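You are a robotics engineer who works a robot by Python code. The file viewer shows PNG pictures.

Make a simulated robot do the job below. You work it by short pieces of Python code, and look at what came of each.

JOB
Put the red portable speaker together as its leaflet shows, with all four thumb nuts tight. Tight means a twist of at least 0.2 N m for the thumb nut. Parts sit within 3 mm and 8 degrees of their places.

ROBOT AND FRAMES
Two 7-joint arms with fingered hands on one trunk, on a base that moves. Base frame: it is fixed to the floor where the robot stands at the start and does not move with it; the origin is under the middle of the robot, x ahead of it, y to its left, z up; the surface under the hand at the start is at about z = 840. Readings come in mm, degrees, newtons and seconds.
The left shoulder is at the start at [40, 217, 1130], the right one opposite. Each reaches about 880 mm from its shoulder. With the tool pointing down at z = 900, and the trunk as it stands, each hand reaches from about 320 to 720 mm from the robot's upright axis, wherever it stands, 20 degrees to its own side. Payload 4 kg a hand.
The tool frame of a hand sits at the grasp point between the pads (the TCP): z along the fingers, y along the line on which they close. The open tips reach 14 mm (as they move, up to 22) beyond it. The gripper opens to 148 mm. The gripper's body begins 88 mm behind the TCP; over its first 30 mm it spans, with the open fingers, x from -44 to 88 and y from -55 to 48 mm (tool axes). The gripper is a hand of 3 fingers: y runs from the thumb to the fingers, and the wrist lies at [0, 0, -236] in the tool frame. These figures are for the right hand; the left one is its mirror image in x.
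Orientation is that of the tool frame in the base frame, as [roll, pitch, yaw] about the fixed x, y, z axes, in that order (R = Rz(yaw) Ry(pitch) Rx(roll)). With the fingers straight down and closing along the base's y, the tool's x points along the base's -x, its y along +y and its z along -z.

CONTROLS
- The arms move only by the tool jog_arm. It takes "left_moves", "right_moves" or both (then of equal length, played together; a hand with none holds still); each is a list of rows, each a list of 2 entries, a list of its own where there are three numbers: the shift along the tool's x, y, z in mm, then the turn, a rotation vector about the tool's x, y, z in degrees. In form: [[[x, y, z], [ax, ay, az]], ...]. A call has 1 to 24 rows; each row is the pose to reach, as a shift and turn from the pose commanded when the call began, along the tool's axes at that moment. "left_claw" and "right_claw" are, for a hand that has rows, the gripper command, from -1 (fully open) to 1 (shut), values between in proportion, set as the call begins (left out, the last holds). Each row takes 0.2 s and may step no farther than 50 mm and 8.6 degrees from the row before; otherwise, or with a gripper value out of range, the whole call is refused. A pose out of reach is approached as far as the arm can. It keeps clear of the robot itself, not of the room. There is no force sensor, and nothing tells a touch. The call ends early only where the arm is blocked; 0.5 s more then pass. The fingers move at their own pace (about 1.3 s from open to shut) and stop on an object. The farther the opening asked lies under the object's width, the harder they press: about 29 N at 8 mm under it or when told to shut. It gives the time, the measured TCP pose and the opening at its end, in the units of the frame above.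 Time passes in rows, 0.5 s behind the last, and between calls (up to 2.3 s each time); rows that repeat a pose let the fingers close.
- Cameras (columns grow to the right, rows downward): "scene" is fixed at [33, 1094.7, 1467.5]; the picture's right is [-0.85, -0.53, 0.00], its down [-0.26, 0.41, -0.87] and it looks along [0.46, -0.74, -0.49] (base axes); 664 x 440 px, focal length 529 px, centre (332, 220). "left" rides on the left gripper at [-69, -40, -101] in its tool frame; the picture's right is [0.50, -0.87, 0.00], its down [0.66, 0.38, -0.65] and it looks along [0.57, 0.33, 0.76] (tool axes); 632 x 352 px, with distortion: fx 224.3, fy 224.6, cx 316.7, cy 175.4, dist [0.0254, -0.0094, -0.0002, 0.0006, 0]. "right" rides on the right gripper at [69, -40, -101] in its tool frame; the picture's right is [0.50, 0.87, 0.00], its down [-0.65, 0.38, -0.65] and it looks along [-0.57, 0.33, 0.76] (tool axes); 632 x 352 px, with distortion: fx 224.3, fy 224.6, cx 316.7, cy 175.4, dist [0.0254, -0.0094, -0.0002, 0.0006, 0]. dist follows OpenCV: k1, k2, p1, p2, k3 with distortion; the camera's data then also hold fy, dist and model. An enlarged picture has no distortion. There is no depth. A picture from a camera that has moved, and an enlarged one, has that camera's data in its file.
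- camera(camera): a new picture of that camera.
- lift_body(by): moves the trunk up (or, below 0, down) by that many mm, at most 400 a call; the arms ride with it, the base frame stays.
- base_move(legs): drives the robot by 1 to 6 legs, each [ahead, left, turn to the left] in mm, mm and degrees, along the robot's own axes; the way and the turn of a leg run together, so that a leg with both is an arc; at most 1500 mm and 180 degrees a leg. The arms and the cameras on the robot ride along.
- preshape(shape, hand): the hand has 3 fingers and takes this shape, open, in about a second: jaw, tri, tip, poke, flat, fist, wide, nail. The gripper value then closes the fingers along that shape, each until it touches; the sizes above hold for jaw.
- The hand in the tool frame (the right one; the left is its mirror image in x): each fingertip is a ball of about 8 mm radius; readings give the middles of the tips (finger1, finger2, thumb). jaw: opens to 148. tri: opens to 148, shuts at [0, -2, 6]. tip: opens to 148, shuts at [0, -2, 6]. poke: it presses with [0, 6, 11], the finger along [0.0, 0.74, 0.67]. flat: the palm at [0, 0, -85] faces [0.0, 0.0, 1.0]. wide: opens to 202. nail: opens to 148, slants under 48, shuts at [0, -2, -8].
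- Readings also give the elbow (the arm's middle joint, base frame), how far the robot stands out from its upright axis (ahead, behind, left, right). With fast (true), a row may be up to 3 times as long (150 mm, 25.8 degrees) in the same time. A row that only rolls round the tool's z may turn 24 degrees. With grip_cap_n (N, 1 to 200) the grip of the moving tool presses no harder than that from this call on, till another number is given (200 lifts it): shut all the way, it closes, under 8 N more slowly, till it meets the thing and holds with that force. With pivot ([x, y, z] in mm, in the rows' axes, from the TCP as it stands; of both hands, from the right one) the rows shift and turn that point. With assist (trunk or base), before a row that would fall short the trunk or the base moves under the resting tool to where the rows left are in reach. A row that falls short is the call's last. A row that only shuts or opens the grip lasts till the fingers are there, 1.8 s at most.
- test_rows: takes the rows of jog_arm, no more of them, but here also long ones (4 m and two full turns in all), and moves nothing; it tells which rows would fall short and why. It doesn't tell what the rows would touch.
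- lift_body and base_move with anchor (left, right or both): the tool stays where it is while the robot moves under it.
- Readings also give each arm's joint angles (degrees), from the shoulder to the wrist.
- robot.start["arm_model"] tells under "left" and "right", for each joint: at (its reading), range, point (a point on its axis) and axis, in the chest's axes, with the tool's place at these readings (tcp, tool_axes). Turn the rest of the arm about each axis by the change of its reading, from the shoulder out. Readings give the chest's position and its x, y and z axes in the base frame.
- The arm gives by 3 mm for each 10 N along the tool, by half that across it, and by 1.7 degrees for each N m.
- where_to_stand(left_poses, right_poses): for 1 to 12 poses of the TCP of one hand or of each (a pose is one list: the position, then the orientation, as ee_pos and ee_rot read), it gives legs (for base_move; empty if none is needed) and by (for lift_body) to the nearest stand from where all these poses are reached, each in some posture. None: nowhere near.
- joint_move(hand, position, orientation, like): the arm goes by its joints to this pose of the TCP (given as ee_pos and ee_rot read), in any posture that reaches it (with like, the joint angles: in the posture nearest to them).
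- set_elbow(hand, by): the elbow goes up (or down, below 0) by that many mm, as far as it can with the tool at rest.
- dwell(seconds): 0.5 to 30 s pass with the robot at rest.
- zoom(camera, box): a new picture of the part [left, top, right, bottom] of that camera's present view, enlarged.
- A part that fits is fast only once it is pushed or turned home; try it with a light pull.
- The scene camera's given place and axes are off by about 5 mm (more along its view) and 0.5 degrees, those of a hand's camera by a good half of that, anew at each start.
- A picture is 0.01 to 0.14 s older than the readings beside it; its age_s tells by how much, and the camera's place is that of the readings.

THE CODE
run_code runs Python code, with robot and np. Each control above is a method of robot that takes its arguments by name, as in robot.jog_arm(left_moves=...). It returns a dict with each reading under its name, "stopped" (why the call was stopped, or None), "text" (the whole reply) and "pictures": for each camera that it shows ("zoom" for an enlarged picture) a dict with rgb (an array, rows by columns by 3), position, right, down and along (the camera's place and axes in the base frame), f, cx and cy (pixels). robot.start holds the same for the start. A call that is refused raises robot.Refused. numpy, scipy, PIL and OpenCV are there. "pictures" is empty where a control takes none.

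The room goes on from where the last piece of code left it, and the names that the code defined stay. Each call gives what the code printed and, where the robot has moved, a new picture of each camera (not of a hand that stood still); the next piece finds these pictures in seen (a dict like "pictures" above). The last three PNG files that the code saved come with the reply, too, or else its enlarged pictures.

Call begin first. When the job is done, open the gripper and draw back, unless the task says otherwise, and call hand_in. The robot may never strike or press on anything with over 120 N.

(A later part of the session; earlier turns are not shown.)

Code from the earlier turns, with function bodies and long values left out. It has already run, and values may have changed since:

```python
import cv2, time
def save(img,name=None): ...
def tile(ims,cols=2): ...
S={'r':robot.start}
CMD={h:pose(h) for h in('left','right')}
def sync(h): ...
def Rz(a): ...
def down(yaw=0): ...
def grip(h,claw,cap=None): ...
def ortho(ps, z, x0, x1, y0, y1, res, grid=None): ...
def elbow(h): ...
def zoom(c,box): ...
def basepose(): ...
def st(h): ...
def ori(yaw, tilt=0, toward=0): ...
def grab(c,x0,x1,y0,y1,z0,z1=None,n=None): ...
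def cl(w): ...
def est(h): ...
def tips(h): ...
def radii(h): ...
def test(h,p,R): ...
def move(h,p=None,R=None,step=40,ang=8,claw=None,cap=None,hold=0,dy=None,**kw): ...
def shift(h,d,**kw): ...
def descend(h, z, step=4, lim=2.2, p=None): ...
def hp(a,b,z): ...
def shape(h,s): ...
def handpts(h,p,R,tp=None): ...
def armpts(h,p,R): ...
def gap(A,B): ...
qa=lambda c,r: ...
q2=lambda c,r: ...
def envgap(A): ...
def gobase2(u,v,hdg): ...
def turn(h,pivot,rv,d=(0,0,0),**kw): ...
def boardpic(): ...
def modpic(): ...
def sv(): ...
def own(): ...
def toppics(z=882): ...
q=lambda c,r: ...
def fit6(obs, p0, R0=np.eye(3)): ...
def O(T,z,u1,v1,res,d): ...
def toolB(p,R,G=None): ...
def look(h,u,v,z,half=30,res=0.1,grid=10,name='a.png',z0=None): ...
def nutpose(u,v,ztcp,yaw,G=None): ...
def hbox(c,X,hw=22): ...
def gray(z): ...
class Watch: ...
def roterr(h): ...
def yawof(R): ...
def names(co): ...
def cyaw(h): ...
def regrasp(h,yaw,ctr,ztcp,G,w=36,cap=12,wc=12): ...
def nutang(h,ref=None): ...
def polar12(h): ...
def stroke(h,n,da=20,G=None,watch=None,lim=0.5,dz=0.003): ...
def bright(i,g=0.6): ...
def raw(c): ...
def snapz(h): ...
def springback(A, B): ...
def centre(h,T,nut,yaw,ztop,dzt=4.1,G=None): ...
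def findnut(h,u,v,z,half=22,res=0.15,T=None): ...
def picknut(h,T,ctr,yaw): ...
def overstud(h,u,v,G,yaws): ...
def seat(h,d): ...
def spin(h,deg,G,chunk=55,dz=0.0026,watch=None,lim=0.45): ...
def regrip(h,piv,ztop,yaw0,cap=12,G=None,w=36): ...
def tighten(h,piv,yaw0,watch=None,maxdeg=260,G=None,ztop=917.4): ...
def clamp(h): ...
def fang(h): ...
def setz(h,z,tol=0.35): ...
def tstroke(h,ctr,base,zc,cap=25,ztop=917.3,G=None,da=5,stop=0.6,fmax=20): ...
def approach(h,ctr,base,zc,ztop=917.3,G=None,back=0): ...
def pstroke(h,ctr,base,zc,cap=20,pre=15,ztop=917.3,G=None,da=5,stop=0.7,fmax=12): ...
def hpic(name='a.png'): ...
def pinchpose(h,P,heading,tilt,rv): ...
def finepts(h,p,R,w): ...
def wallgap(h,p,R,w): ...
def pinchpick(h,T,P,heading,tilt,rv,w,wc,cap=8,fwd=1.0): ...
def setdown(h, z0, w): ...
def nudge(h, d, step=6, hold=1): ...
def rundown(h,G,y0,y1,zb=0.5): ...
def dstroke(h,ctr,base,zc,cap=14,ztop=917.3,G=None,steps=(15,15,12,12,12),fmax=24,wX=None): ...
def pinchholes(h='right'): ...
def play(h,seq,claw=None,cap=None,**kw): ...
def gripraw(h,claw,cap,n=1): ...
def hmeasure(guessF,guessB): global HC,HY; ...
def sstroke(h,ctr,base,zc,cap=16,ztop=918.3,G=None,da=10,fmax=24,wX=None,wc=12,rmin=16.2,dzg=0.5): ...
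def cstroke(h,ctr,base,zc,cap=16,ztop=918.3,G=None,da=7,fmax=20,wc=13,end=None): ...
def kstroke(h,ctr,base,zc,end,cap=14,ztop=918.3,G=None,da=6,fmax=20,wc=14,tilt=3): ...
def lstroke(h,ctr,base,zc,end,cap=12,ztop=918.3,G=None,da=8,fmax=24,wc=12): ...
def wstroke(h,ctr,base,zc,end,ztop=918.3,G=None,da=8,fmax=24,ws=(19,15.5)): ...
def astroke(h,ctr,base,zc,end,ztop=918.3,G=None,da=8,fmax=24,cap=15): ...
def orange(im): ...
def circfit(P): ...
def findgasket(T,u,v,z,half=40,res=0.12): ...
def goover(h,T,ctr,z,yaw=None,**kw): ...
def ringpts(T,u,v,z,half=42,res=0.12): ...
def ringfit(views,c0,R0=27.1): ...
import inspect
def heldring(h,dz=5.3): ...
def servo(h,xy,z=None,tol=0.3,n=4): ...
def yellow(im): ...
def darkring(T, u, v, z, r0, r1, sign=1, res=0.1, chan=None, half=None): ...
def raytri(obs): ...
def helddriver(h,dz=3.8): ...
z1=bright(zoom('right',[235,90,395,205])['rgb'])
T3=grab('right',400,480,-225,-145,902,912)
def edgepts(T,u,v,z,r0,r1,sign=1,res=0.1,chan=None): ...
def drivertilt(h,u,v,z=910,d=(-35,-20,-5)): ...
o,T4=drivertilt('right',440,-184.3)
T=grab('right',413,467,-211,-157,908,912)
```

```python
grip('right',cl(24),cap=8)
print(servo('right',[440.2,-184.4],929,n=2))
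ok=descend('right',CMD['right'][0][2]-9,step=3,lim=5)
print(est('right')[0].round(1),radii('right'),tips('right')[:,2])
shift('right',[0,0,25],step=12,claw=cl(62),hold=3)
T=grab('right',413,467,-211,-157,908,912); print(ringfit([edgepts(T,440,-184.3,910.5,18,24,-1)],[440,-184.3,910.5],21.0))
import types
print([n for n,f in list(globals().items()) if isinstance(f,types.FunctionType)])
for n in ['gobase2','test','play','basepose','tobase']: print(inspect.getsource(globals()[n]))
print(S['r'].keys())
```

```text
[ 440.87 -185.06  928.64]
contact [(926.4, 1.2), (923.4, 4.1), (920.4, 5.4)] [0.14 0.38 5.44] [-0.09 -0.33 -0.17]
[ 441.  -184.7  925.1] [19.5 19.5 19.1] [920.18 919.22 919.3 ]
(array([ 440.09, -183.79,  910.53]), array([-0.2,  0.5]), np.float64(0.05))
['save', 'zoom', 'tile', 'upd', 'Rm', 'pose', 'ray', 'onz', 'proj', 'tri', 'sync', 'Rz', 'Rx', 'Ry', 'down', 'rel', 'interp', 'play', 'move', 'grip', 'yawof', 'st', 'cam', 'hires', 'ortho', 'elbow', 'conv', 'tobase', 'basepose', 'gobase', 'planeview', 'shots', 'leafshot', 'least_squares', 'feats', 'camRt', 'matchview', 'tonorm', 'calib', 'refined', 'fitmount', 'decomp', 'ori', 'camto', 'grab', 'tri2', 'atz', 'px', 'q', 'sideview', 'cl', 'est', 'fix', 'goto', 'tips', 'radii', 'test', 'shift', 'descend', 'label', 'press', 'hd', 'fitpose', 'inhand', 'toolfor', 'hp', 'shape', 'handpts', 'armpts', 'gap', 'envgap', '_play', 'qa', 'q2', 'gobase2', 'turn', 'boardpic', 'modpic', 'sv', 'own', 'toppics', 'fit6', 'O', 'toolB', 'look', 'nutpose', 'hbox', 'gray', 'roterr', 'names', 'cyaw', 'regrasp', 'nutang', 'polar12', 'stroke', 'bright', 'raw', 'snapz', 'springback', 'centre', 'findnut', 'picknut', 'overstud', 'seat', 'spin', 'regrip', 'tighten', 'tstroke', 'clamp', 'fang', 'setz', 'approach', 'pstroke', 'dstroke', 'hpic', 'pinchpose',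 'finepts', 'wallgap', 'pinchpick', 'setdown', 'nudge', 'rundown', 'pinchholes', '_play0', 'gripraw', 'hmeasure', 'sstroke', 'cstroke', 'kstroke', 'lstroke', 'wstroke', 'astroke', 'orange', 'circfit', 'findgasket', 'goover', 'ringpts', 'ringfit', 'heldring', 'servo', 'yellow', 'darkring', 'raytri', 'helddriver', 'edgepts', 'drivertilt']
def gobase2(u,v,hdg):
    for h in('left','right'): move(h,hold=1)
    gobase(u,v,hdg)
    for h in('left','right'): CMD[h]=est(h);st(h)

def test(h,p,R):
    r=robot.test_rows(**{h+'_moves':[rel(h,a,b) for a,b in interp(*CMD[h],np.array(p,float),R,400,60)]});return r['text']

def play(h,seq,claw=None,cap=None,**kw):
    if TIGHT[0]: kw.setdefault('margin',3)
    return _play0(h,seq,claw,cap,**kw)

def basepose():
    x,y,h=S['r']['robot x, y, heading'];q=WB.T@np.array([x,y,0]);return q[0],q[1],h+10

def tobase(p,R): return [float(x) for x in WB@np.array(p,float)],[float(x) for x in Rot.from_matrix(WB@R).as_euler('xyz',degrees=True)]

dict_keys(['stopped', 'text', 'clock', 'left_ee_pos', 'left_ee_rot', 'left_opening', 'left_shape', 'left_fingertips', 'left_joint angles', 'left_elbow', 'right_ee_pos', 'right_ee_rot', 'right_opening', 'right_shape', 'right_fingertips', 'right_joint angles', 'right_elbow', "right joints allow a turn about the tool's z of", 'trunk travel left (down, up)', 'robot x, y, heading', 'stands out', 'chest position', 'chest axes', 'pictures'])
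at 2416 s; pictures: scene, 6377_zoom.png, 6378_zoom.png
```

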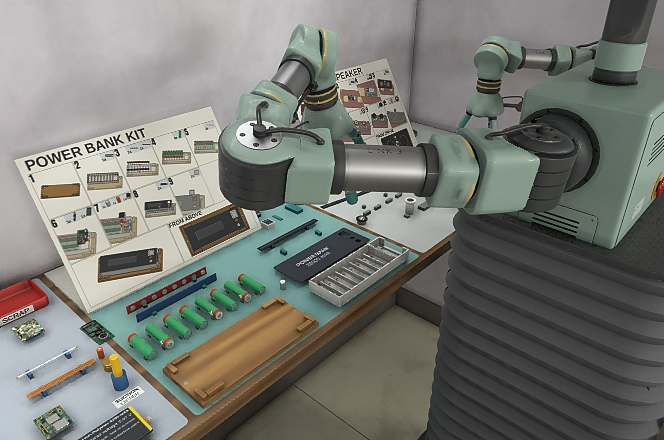

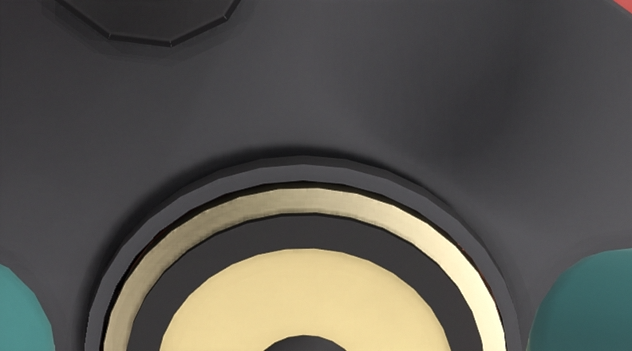

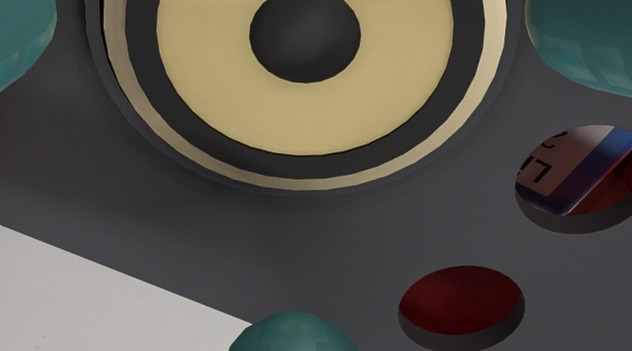

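```python
shift('right',[0,0,60],step=30)
move('right',[450,40,1050],down(30),step=35,hold=1); st('right'); st('left')
e=np.array(elbow('right')); b=np.array([50,185.]); bp=basepose(); print(bp,e)
print('elbow after', b+(Rz(-25)[:2,:2]@(e[:2]-np.array(bp[:2]))))
```

```text
right pos [ 448.62   39.71 1049.5 ] yaw 29.8 err [-1.38 -0.29 -0.5 ] [-0.09 -0.05 -0.2 ] open 61.9 j [95.0, 36.9, -74.6, 118.2, -125.4, 131.2, 95.7] elb [ 383. -226. 1215.]
left pos [ 440.82  400.13 1060.  ] yaw 119.2 err [0.82 0.13 0.  ] [ 0.02 -0.13  0.06] open 147.9 j [96.6, 56.5, -75.8, 121.0, -106.8, 110.6, 61.8] elb [ 305.  694. 1213.]
(np.float64(39.44086799976133), np.float64(189.22356600441026), -0.3000000000000007) [ 383.46 -225.95 1215.4 ]
elbow after [ 186.33 -336.66]
at 2420 s; pictures: scene, right
```

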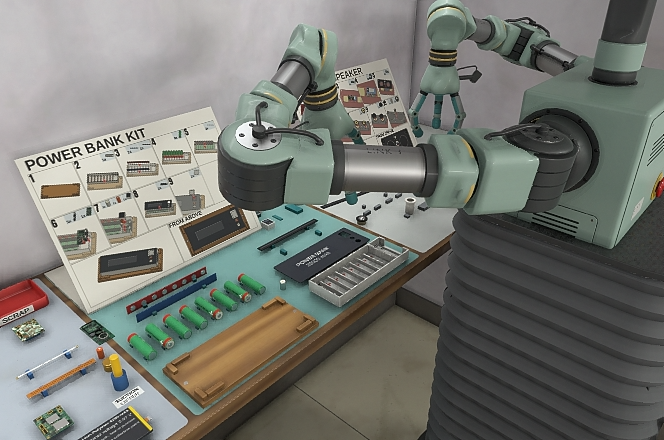

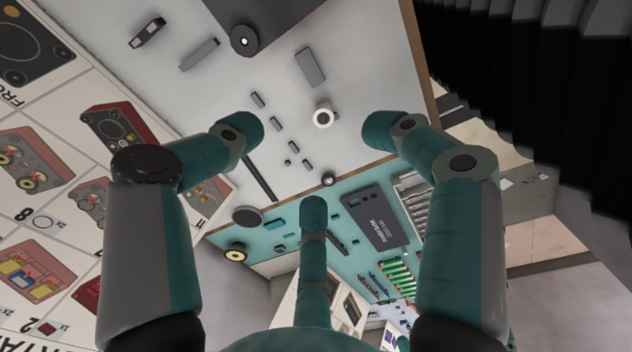

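```python
gobase2(50,185,-25); print(basepose(), S['r']['stands out'], S['r']['chest position'])
for yaw in (-150,-120,150,180,210,240):
    print(yaw, test('left',[822,300,873],down(yaw))[:300])
```

```text
base [ 50.1 182.7 -24.9]
left pos [ 501.98  208.74 1059.9 ] yaw 94.5 err [ 0.97  0.59 -0.44] [ 0.01  0.03 -0.08] open 147.9 j [96.6, 56.4, -75.8, 120.9, -106.8, 110.7, 61.9] elb [ 497.  533. 1210.]
right pos [ 359.59 -123.94 1049.  ] yaw 5.2 err [-0.31  0.24  0.18] [0.01 0.02 0.08] open 61.9 j [95.0, 37.1, -74.7, 118.1, -125.5, 131.1, 95.5] elb [ 191. -333. 1214.]
(np.float64(50.1393407527116), np.float64(182.68195452447807), -24.9) [485.0, 276.0, 576.0, 482.0] [83.8, 172.0, 1178.2]
-150 left hand would fall short: row 3 (row 3: the arm is stretched; short by 9.0 mm and 3.0 degrees; no clear posture reaches the last pose from here; it does with the base 100.0 mm ahead and 0.0 to the left; it does with the tool turned by [-6.0, -14.0, 0.0] degrees about the base axes; with assist the
-120 left hand would fall short: row 3 (row 3: the arm is stretched; short by 8.0 mm and 3.0 degrees; no clear posture reaches the last pose from here; it does with the base 100.0 mm ahead and 0.0 to the left; it does with the tool turned by [1.0, -15.0, 0.0] degrees about the base axes; with assist the 
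150 left hand would fall short: row 2 (row 2: the arm is stretched; short by 8.0 mm and 1.0 degrees; no clear posture reaches the last pose from here; it does with the base 100.0 mm ahead and 0.0 to the left; it does with the tool turned by [1.0, -15.0, 0.0] degrees about the base axes; with assist the 
180 left hand would fall short: row 2 (row 2: the arm is stretched; short by 9.0 mm and 2.0 degrees; no clear posture reaches the last pose from here; it does with the base 100.0 mm ahead and 0.0 to the left; it does with the tool turned by [-3.0, -15.0, 0.0] degrees about the base axes; with assist the
210 left hand would fall short: row 3 (row 3: the arm is stretched; short by 9.0 mm and 3.0 degrees; no clear posture reaches the last pose from here; it does with the base 100.0 mm ahead and 0.0 to the left; it does with the tool turned by [-6.0, -14.0, 0.0] degrees about the base axes; with assist the
240 left hand would fall short: row 3 (row 3: the arm is stretched; short by 8.0 mm and 3.0 degrees; no clear posture reaches the last pose from here; it does with the base 100.0 mm ahead and 0.0 to the left; it does with the tool turned by [1.0, -15.0, 0.0] degrees about the base axes; with assist the
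at 2424 s; pictures: scene, right, left
```

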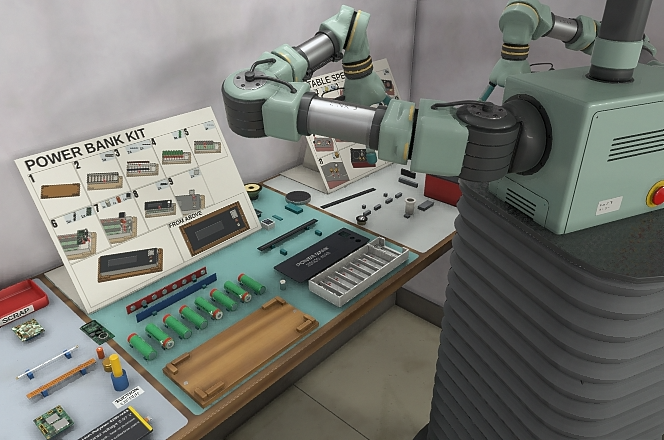

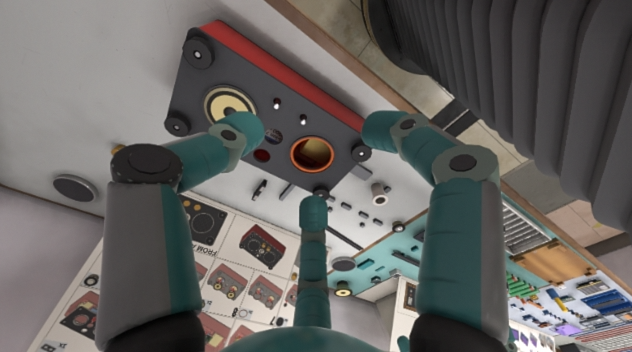

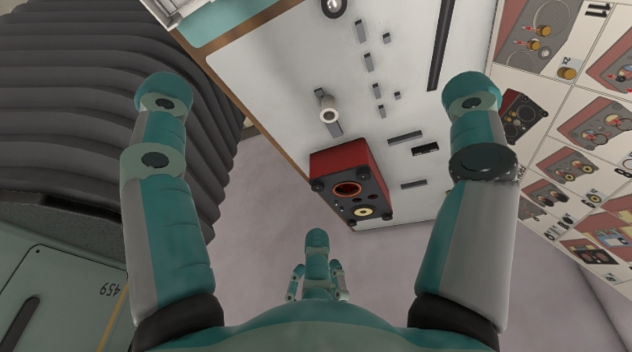

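```python
move('left',[640,290,1040],down(150),step=35,claw=cl(68),cap=5)
move('left',[720,290,985],down(200),step=30,hold=1); st('left')
Ta=grab('left',680,880,180,390,839,870)
save(bright(ortho(Ta,869,660,900,160,400,0.3,grid=20)),'a.png')
```

```text
left pos [720.53 290.33 984.5 ] yaw -160.0 err [ 0.53  0.33 -0.5 ] [0.32 0.01 0.  ] open 68.0 j [90.8, 48.9, -82.5, 75.6, -133.3, 121.1, 119.8] elb [ 520.  488. 1185.]
at 2429 s; pictures: scene, left, a.png
```

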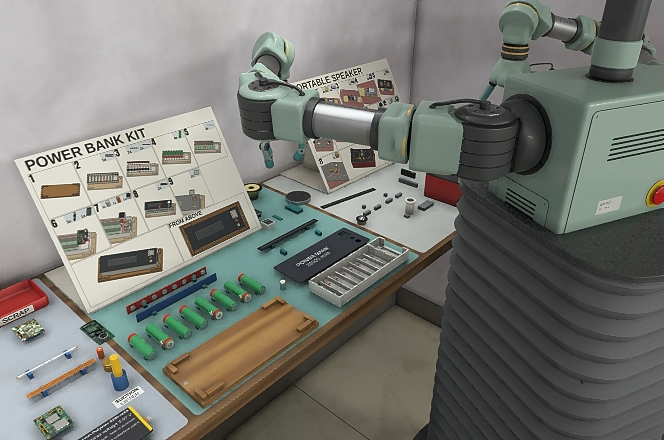

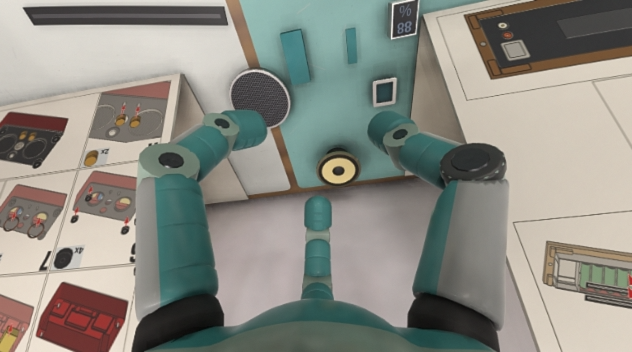

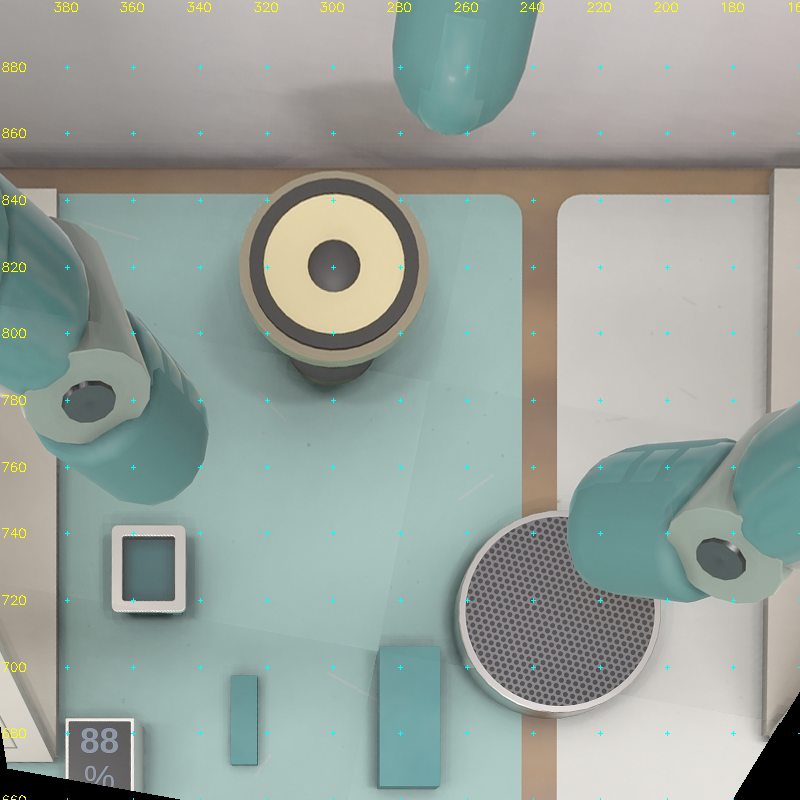

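```python
oa=edgepts(Ta,820.4,299.8,869,18,24,-1); print(ringfit([oa],[820,300,869],21.0))
for yaw,tl in ((268,5),(262,5),(268,7),(150,5)):
    R=ori(yaw,tl,0); p=np.array([820.4,299.8,867.5])-R@[0,0,5.5]
    print(yaw,tl,wallgap('left',p,R,64),{k:round(v) for k,v in envgap(handpts('left',p,R)).items()},test('left',p,R)[:200])
```

```text
(array([820.55, 299.92, 869.52]), array([0.1, 0.6]), np.float64(0.05))
268 5 {'side': np.float64(728.5), 'back': np.float64(20.5), 'bench': np.float64(13.2)} {'side wall': 700, 'back wall': 16, 'leaflet': 35, 'leaflet2': 20} every row is in reach
left fingertips at the last pose, as now bent (base frame): [[873.0, 113.0, 869.0], [887.0, 184.0, 869.0], [819.0, 162.0, 863.0]]
262 5 {'side': np.float64(725.9), 'back': np.float64(15.4), 'bench': np.float64(13.2)} {'side wall': 706, 'back wall': 11, 'leaflet': 41, 'leaflet2': 24} every row is in reach
left fingertips at the last pose, as now bent (base frame): [[869.0, 112.0, 868.0], [890.0, 181.0, 869.0], [821.0, 166.0, 863.0]]
268 7 {'side': np.float64(728.5), 'back': np.float64(21.3), 'bench': np.float64(11.6)} {'side wall': 700, 'back wall': 18, 'leaflet': 35, 'leaflet2': 20} every row is in reach
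left fingertips at the last pose, as now bent (base frame): [[873.0, 113.0, 869.0], [887.0, 184.0, 870.0], [820.0, 162.0, 862.0]]
150 5 {'side': np.float64(729.5), 'back': np.float64(22.3), 'bench': np.float64(13.2)} {'side wall': 733, 'back wall': 17, 'leaflet': 68, 'leaflet2': -16} every row is in reach
left fingertips at the last pose, as now bent (base frame): [[819.0, 160.0, 863.0], [875.0, 114.0, 869.0], [887.0, 185.0, 869.0]]
at 2429 s; pictures: scene
```

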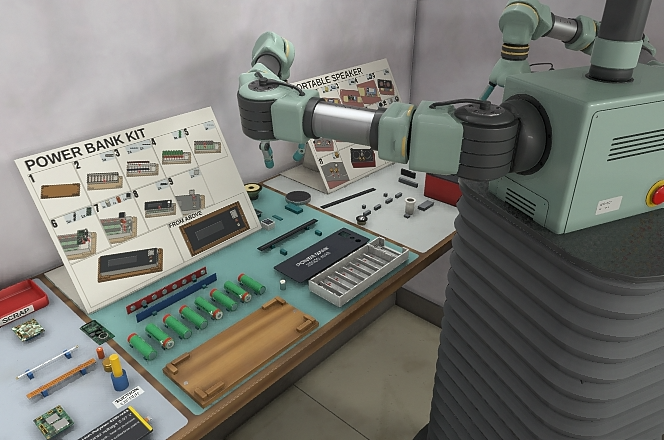

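```python
RD=ori(266,5,0)
move('left',[775,295,945],ori(245,5,0),step=25,hold=1); st('left')
move('left',[816,300,905],RD,step=15,hold=1); st('left')
Tb=grab('left',792,850,272,328,866,872); ob=edgepts(Tb,820.4,299.8,869,18,24,-1); print(ringfit([ob],[820,300,869],21.0),ringfit([oa,ob],[820,300,869],21.0))
save(bright(zoom('left',[235,80,395,195])['rgb']),'a.png')
```

```text
left pos [775.4  295.33 943.  ] yaw -114.8 err [ 0.4   0.33 -2.  ] [0.23 0.04 0.32] open 68.0 j [82.5, 44.5, -73.5, 64.0, -141.6, 115.1, 159.4] elb [ 525.  462. 1150.]
left pos [816.25 300.3  905.  ] yaw -94.2 err [0.25 0.3  0.  ] [ 0.05 -0.02 -0.22] open 68.0 j [79.7, 36.6, -69.3, 43.5, -143.6, 108.4, 170.6] elb [ 534.  414. 1138.]
(array([820.67, 299.76, 869.08]), array([-0.4,  0.5]), np.float64(0.05)) (array([820.79, 299.83, 869.09]), array([-0.3,  0.5]), np.float64(1.06))
at 2433 s; pictures: scene, left, a.png
```

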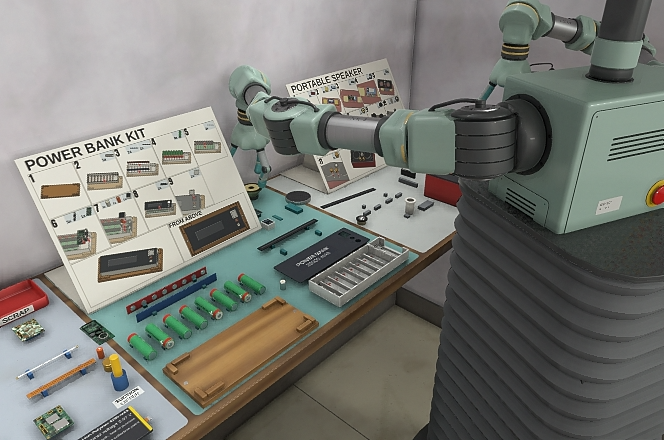

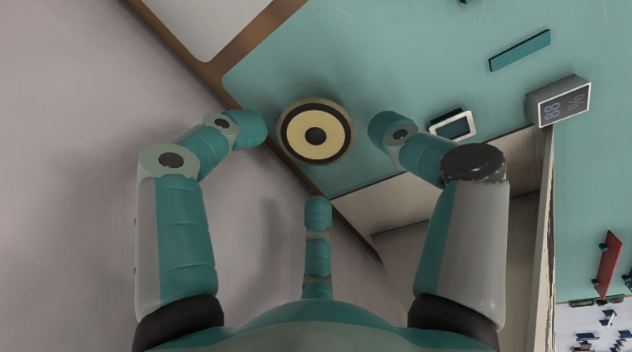

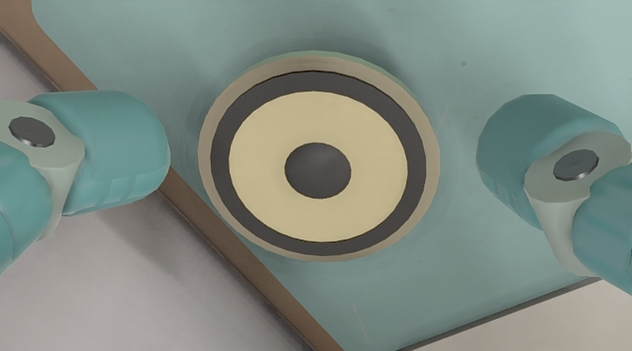

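```python
RD=ori(263.5,5,0)
move('left',[819.5,299.8,885],RD,step=10,claw=cl(66),hold=1)
print(servo('left',[820.2,299.8],873.2,n=4)); st('left')
z0=bright(zoom('left',[235,100,395,215])['rgb'])
grip('left',cl(50),cap=6); move('left',hold=3)
print(est('left')[0].round(1), tips('left').round(1).tolist(), radii('left'),S['r']['left_opening'])
z1=bright(zoom('left',[235,100,395,215])['rgb'])
shift('left',[-2,0,12],step=4,hold=1)
print(est('left')[0].round(1), radii('left'))
z2=bright(zoom('left',[235,100,395,215])['rgb'])
save(tile([z0,z1,z2],2),'a.png')
```

```text
[820.19 300.93 872.37]
left pos [819.7  300.91 872.6 ] yaw -96.3 err [ 0.13  0.51 -0.72] [-0.05  0.17  0.18] open 66.6 j [77.1, 34.5, -68.2, 38.7, -142.4, 103.8, 168.1] elb [ 535.  403. 1120.]
[819.8 301.3 872.4] [[833.0, 269.5, 868.7], [838.9, 328.6, 868.6], [785.7, 305.5, 864.6]] [34.4 33.4 34.5] 53.8
[818.  301.  885.1] [34.4 32.9 33.2]
at 2440 s; pictures: scene, left, a.png
```

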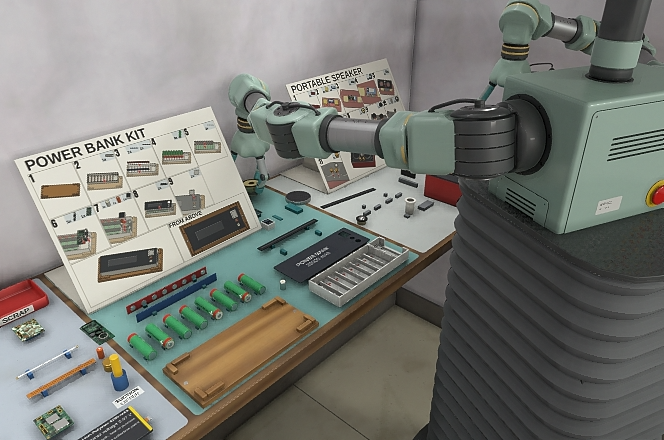

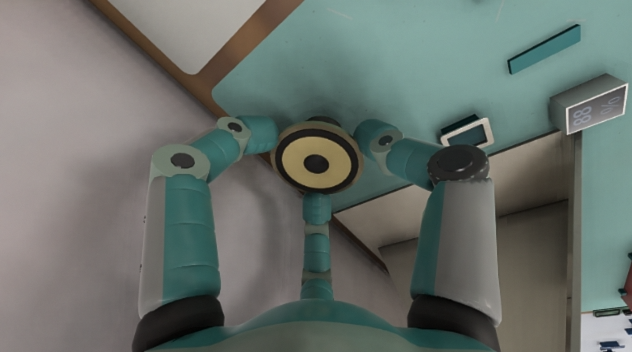

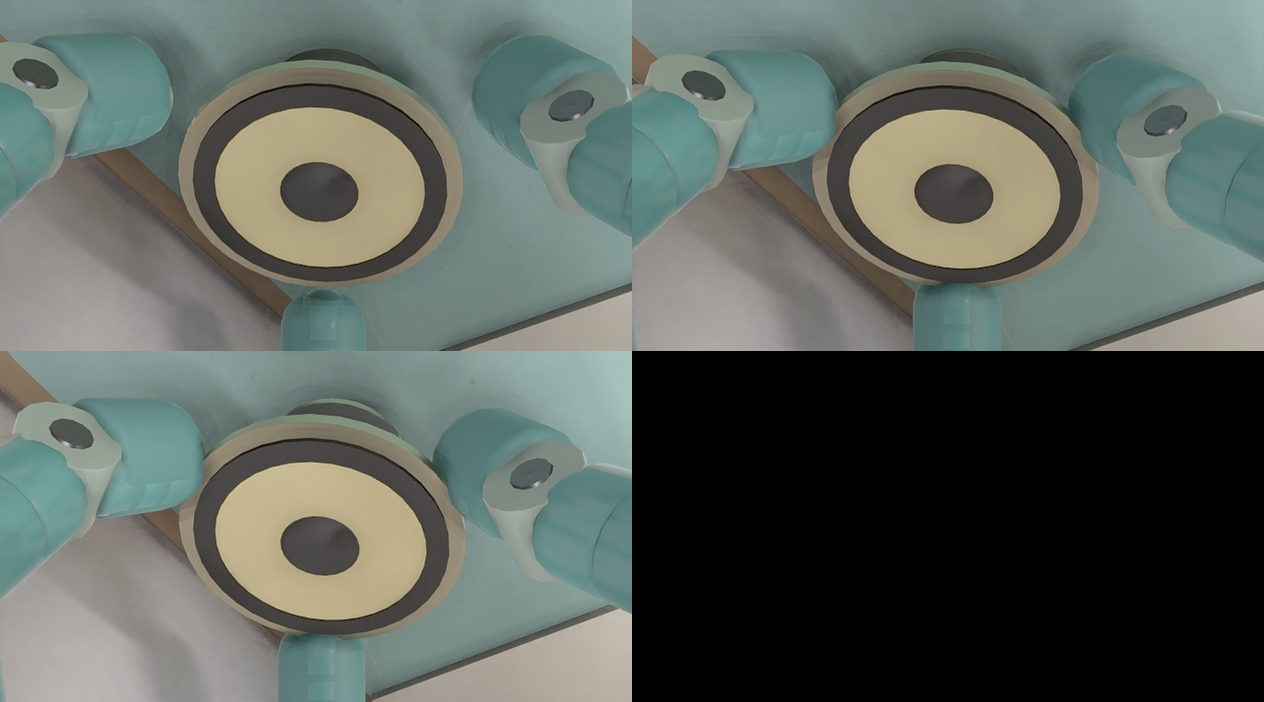

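```python
def heldfit(h,dz=3.8):
    p,R=est(h); c=p+R@[0,0,dz]; T=grab(h,c[0]-27,c[0]+27,c[1]-27,c[1]+27,c[2]-3,c[2]+3)
    o=ringfit([edgepts(T,c[0],c[1],c[2],17,25,-1)],c,21.0); return o,(o[0]-T[0]['tool'][0]).round(1)
print(heldfit('left'))
move('left',[777,300,879],ori(252,5,0),step=12,hold=1)
print(heldfit('left'), radii('left')); st('left')
```

```text
((array([818.35, 299.8 , 882.85]), array([0.2, 3.6]), np.float64(0.04)), array([ 0.3, -1.2, -2.2]))
((array([777.17, 300.09, 876.73]), array([2.3, 4.4]), np.float64(0.05)), array([ 0. , -1.2, -2.1])) [34.4 32.9 32. ]
left pos [777.56 300.89 878.9 ] yaw -107.9 err [ 0.56  0.89 -0.1 ] [-0.15  0.    0.13] open 52.8 j [74.4, 43.7, -69.8, 61.7, -141.8, 107.6, 168.3] elb [ 519.  461. 1112.]
at 2442 s; pictures: scene, left, 6441_zoom.png, 6445_zoom.png, 6446_zoom.png
```

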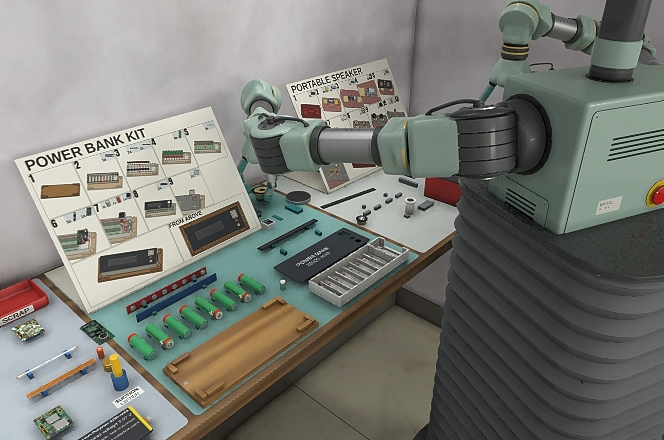

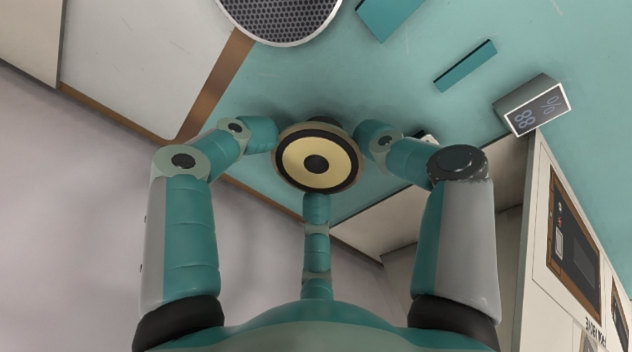

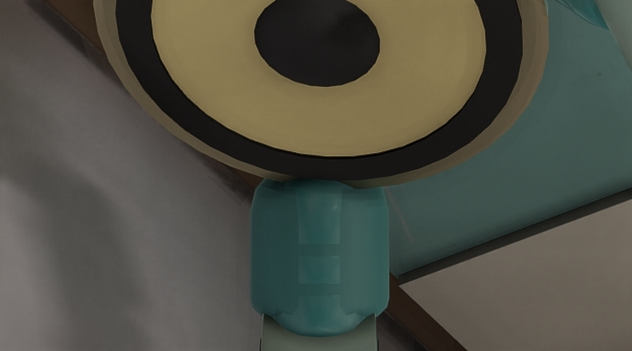

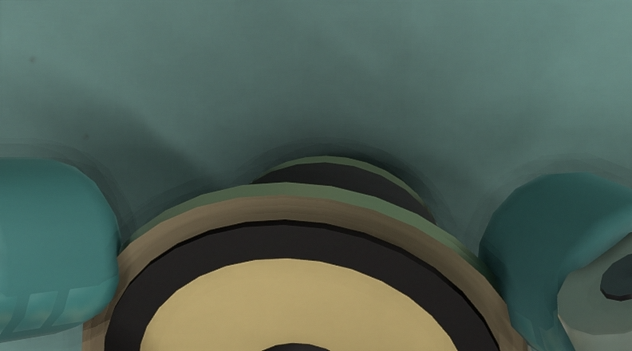

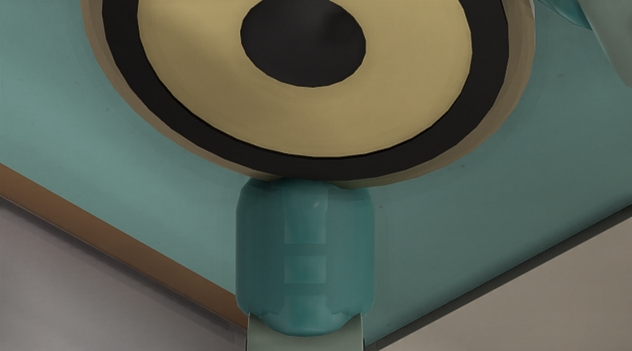

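```python
shift('left',[0,0,-7.5],step=3,hold=1)
grip('left',cl(68),cap=5); move('left',hold=2)
move('left',CMD['left'][0]+[0,0,4],down(240),step=8,hold=1)
T=grab('left',750,806,272,328,866,872); o=ringfit([edgepts(T,777,300,869,17,25,-1)],[777,300,869],21.0); print(o,T[0]['tool'][0])
print(servo('left',o[0][:2]+[0,0.5],o[0][2]+4.3,n=4)); st('left')
z0=bright(zoom('left',[235,100,395,215])['rgb'])
grip('left',cl(50),cap=6); move('left',hold=3)
print(est('left')[0].round(1), tips('left').round(1).tolist(), radii('left'),S['r']['left_opening'])
shift('left',[0,0,12],step=4,hold=1)
print(heldfit('left'), radii('left'))
z2=bright(zoom('left',[235,100,395,215])['rgb'])
save(tile([z0,z2],2),'a.png')
```

```text
(array([775.41, 300.89, 868.91]), array([-0.4,  0.5]), np.float64(0.04)) [777.82 300.84 875.42]
[776.23 301.11 872.9 ]
left pos [776.43 301.   872.5 ] yaw -119.7 err [ 0.79  0.48 -0.51] [ 0.09 -0.05  0.3 ] open 66.8 j [76.7, 40.6, -73.5, 52.9, -138.0, 109.2, 150.8] elb [ 527.  440. 1120.]
[776.3 301.  872.9] [[776.5, 267.0, 867.6], [805.8, 317.9, 866.9], [748.1, 317.6, 866.2]] [33.9 33.8 33. ] 52.7
((array([776.45, 299.41, 880.2 ]), array([-0.8, -0. ]), np.float64(0.03)), array([-0.1, -1.1, -3.6])) [33.9 33.8 33. ]
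at 2451 s; pictures: scene, left, a.png
```

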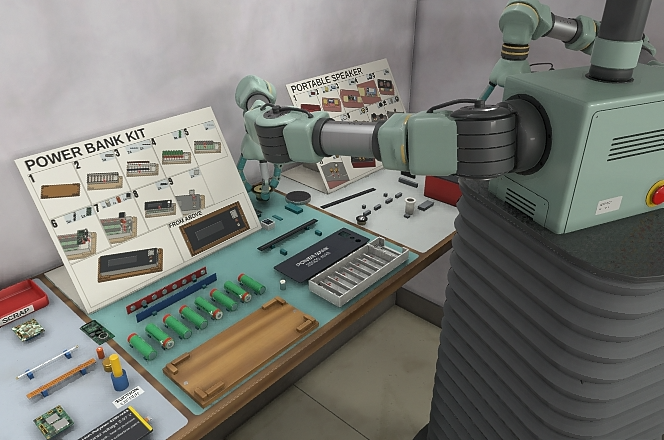

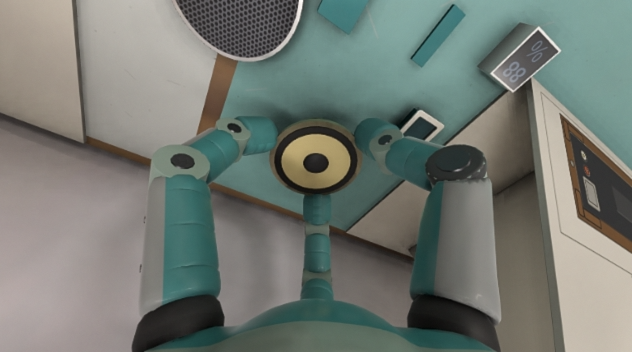

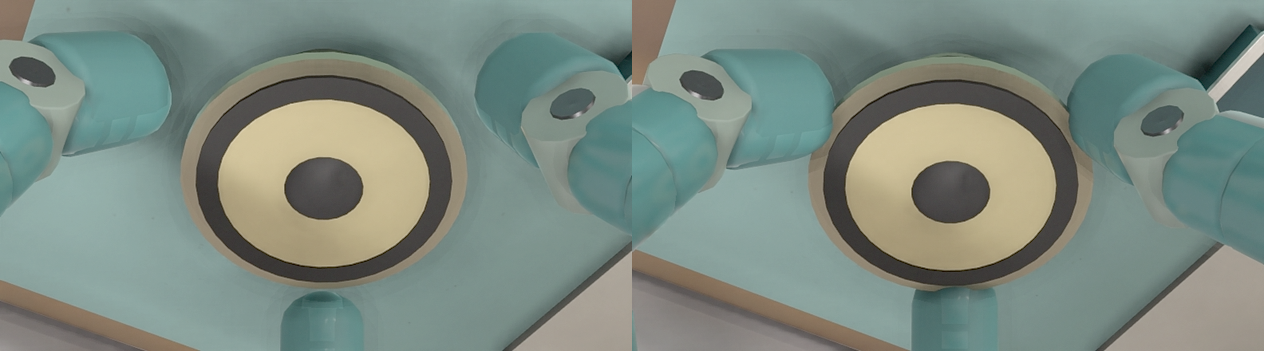

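```python
move('left',[750,290,950],down(225),step=15)
move('right',[295,-280,1080],down(-20),step=35,hold=1); st('right')
move('left',[590,240,975],down(195),step=25)
move('left',[456,-82,975],down(181.4),step=25,hold=1); sync('left'); move('left',hold=1); st('left')
o,d=heldfit('left'); print(o,d)
T1=grab('left',397,478,-115,-34,902,910)
save(bright(ortho(T1,908.5,388,488,-124,-24,0.12,grid=10)),'a.png')
```

```text
right pos [ 294.76 -278.65 1082.7 ] yaw -19.8 err [-0.24  1.35  2.7 ] [0.16 0.15 0.2 ] open 61.9 j [102.6, 60.3, -79.0, 112.7, -127.0, 137.1, 88.5] elb [  48. -388. 1229.]
left pos [455.49 -81.04 974.9 ] yaw -178.5 err [ 0.   0.  -0.1] [-0. -0.  0.] open 51.6 j [87.7, 1.6, -80.0, 83.7, -137.0, 123.7, 154.8] elb [ 499.  194. 1169.]
(array([454.27, -82.52, 971.15]), array([0.6, 0.3]), np.float64(0.04)) [-0.8 -0.9 -4.2]
at 2464 s; pictures: scene, right, left, a.png
```

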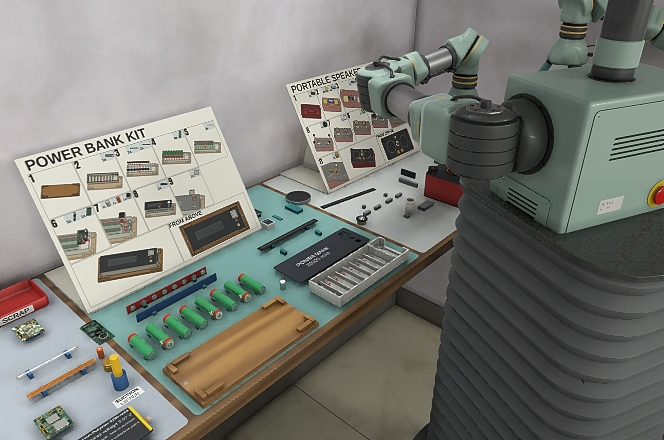

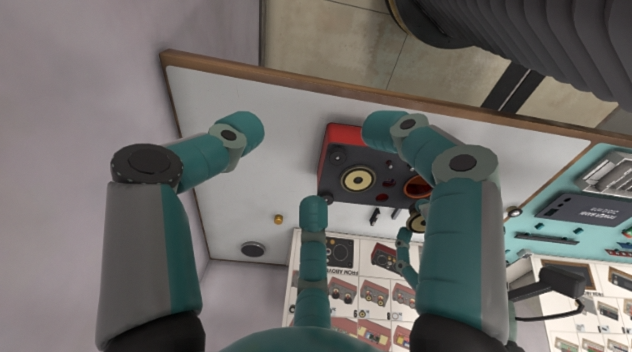

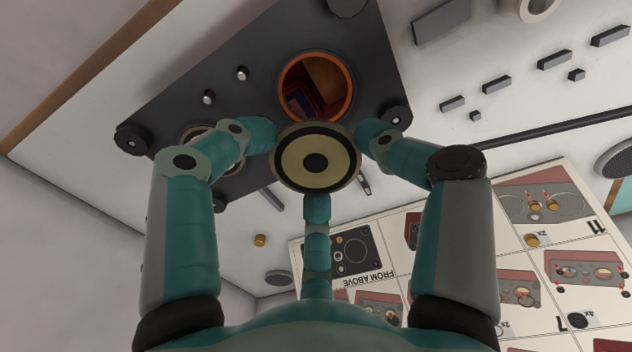

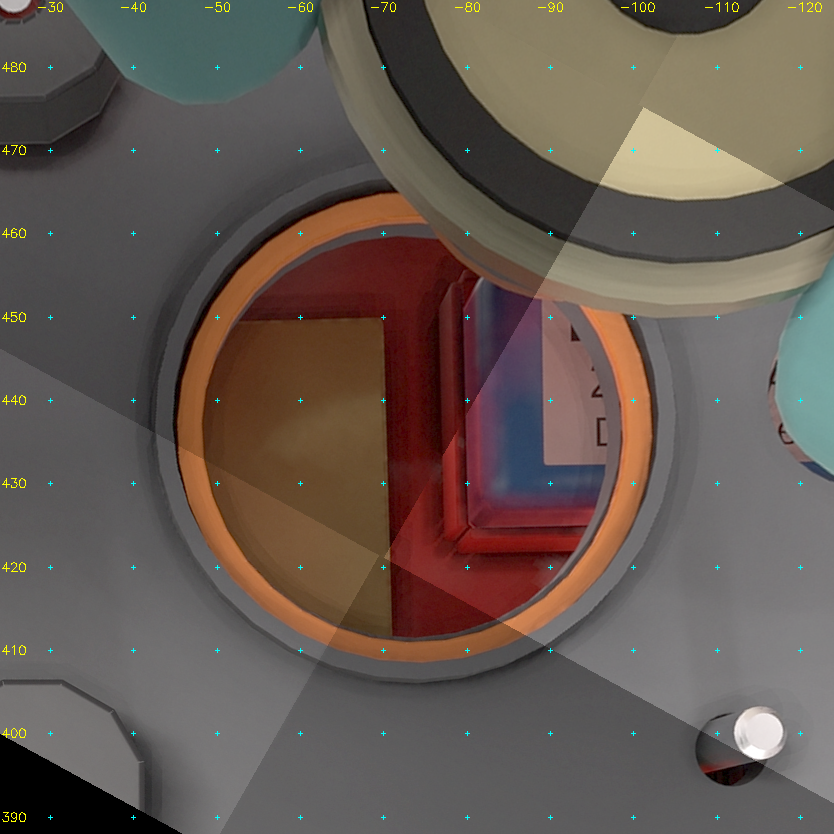

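```python
tg=np.array([437.7,-73.85])-d[:2]
print(servo('left',tg,950,n=3))
ok=descend('left',CMD['left'][0][2]-18,step=4,lim=3); assert ok
print(servo('left',tg,n=2))
ok=descend('left',CMD['left'][0][2]-(est('left')[0][2]-925.3),step=2,lim=2.5)
print(servo('left',tg,n=3), radii('left'))
z1=bright(zoom('left',[235,90,395,205])['rgb'])
grip('left',cl(62),cap=4); move('left',hold=2)
shift('left',[0,0,22],step=10,hold=1)
T=grab('left',405,470,-106,-42,906,912); print(ringfit([edgepts(T,437.6,-73.9,910.5,18,24,-1)],[437.6,-73.9,910.5],21.0))
save(z1,'b.png')
save(bright(ortho(T,908.5,398,478,-114,-34,0.1,grid=10)),'a.png')
```

```text
[439.65 -73.09 950.1 ]
descended [(947.0, -0.1), (943.4, -0.0), (939.8, -0.0), (936.2, 0.1), (932.6, -0.4)]
[438.6  -73.07 931.71]
descended [(931.0, -0.1), (929.4, 1.3), (927.8, 0.2), (926.2, 0.4)]
[438.6  -72.59 925.26] [35.2 34.5 33. ]
(array([438.53, -73.54, 910.93]), array([0.3, 0.5]), np.float64(0.04))
at 2477 s; pictures: scene, left, b.png, a.png
```

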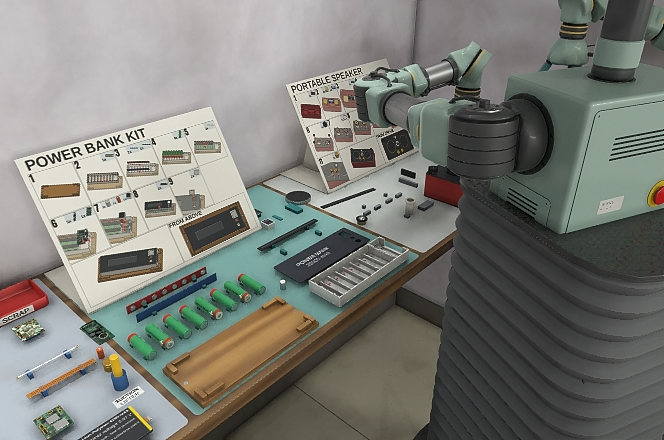

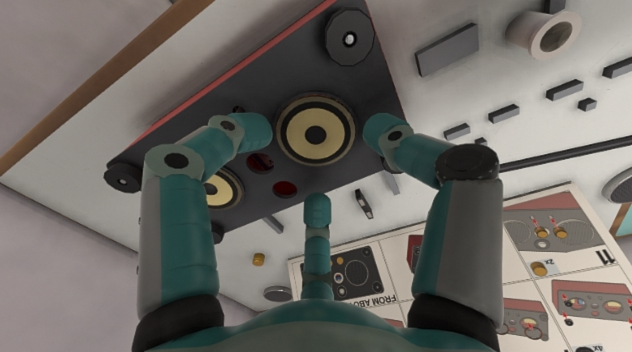

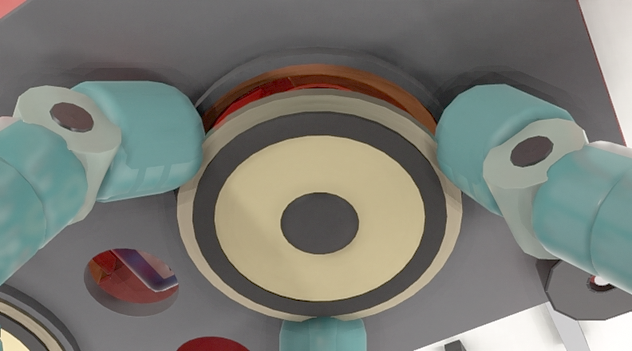

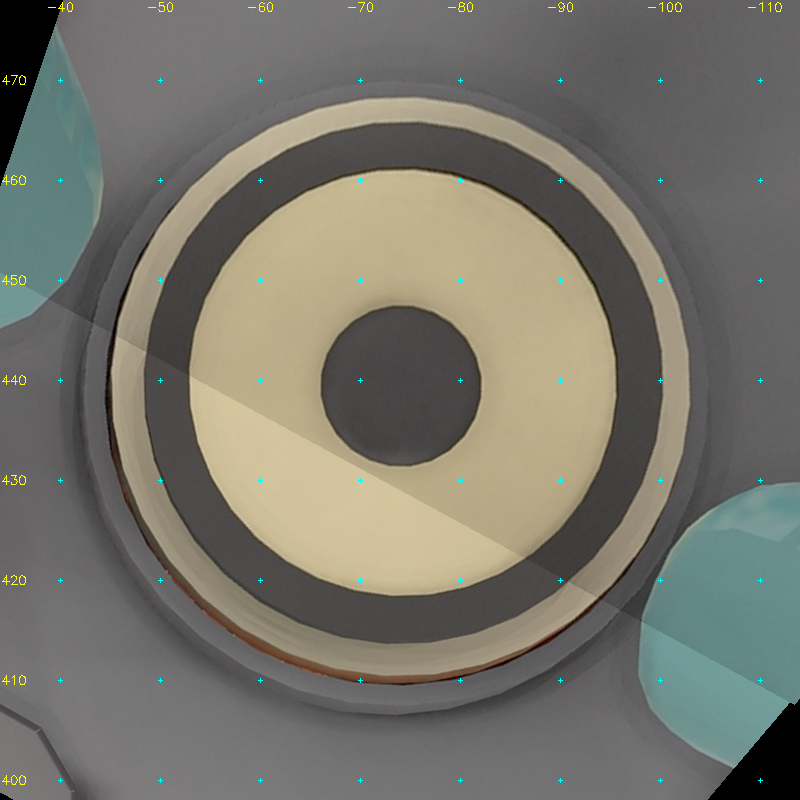

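```python
grip('left',cl(24),cap=8)
print(servo('left',[438.2,-73.6],930,n=2))
ok=descend('left',CMD['left'][0][2]-10,step=2.5,lim=5)
print(est('left')[0].round(1),radii('left'),tips('left')[:,2])
shift('left',[0,0,28],step=12,claw=cl(78),hold=3)
T=grab('left',405,470,-106,-42,906,912); print(ringfit([edgepts(T,437.6,-73.9,910.5,18,24,-1)],[437.6,-73.9,910.5],21.0))
move('left',[560,150,975],down(200),step=35)
move('left',[650,240,950],down(220),step=30,hold=1); st('left')
Ta=grab('left',680,765,185,270,839,850)
save(bright(ortho(Ta,848,660,780,165,285,0.16,grid=10)),'a.png')
```

```text
[437.76 -73.43 928.77]
WARN err [ 2.48 -0.05  6.2 ]
contact [(927.9, 1.1), (925.4, 2.3), (922.9, 4.7), (920.4, 7.9)] [ 0.62 -0.82  7.89] [ 0.08  0.29 -0.04]
[438.4 -74.3 926.7] [20.3 20.  20.7] [920.63 920.8  920.77]
(array([438.14, -74.26, 910.43]), array([0.3, 0.6]), np.float64(0.06))
left pos [652.99 238.61 947.3 ] yaw -140.3 err [ 2.99 -1.39 -2.7 ] [-0.03  0.5  -0.3 ] open 79.3 j [80.7, 48.3, -74.6, 92.8, -137.8, 122.4, 155.4] elb [ 518.  484. 1146.]
at 2488 s; pictures: scene, left, a.png
```

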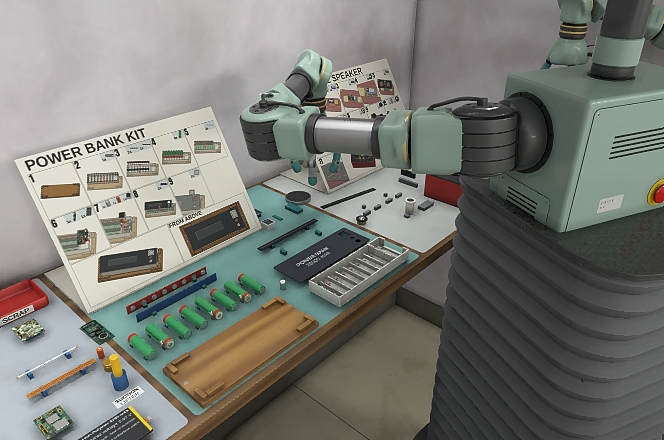

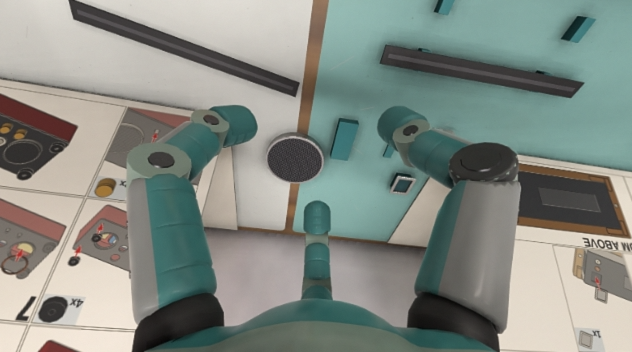

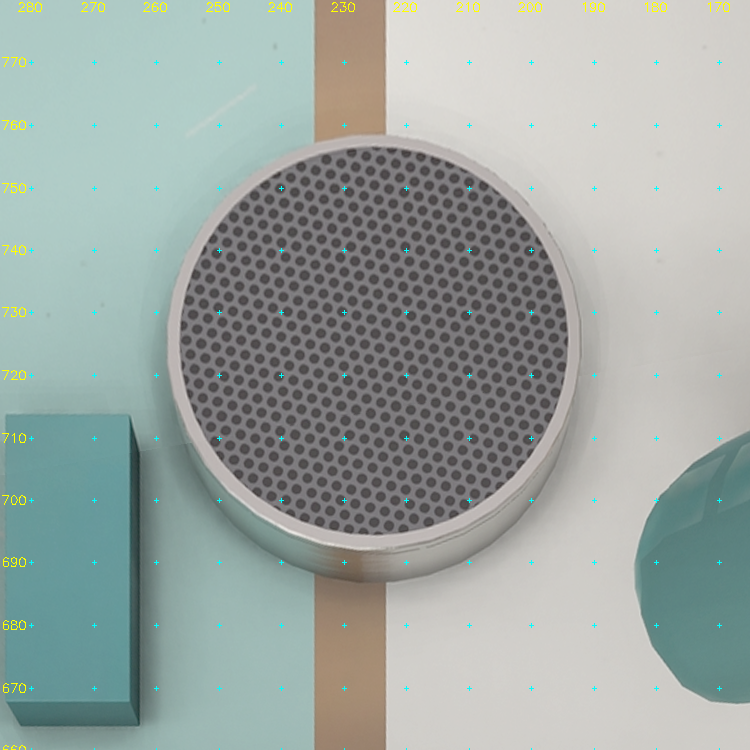

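```python
oa=edgepts(Ta,725.3,225.2,848,28.5,32.3,1); print(circfit(oa[1][:,:2])[:2])
RGm=circfit(oa[1][:,:2])[1]
move('left',[700,232,930],down(176),step=25,claw=cl(75),cap=5); sync('left')
move('left',[725.3,225.2,885],down(176),step=15,hold=1); st('left')
Tb=grab('left',690,760,190,260,846,850); ob=edgepts(Tb,725.3,225.2,848,28.5,32.3,1)
print(circfit(ob[1][:,:2])[:2], ringfit([oa,ob],[725,225,848],RGm), {k:round(v) for k,v in envgap(handpts('left',np.array([725.3,225.2,855]),down(176))).items()})
save(bright(ortho(Tb,848,660,780,165,285,0.16,grid=10)),'a.png')
```

```text
(array([725.55, 225.27]), np.float64(31.06678454272215))
left pos [725.37 226.6  884.7 ] yaw 176.1 err [ 0.07  1.4  -0.3 ] [0.13 0.39 0.1 ] open 74.9 j [80.4, 39.9, -82.6, 68.7, -131.5, 107.4, 105.0] elb [ 537.  432. 1132.]
(array([724.46, 225.2 ]), np.float64(31.215178704120138)) (array([724.52, 225.34, 848.99]), array([0.3, 1.3]), np.float64(3.3)) {'side wall': 670, 'back wall': 86, 'leaflet': 13, 'leaflet2': 84}
at 2491 s; pictures: scene, left, a.png
```

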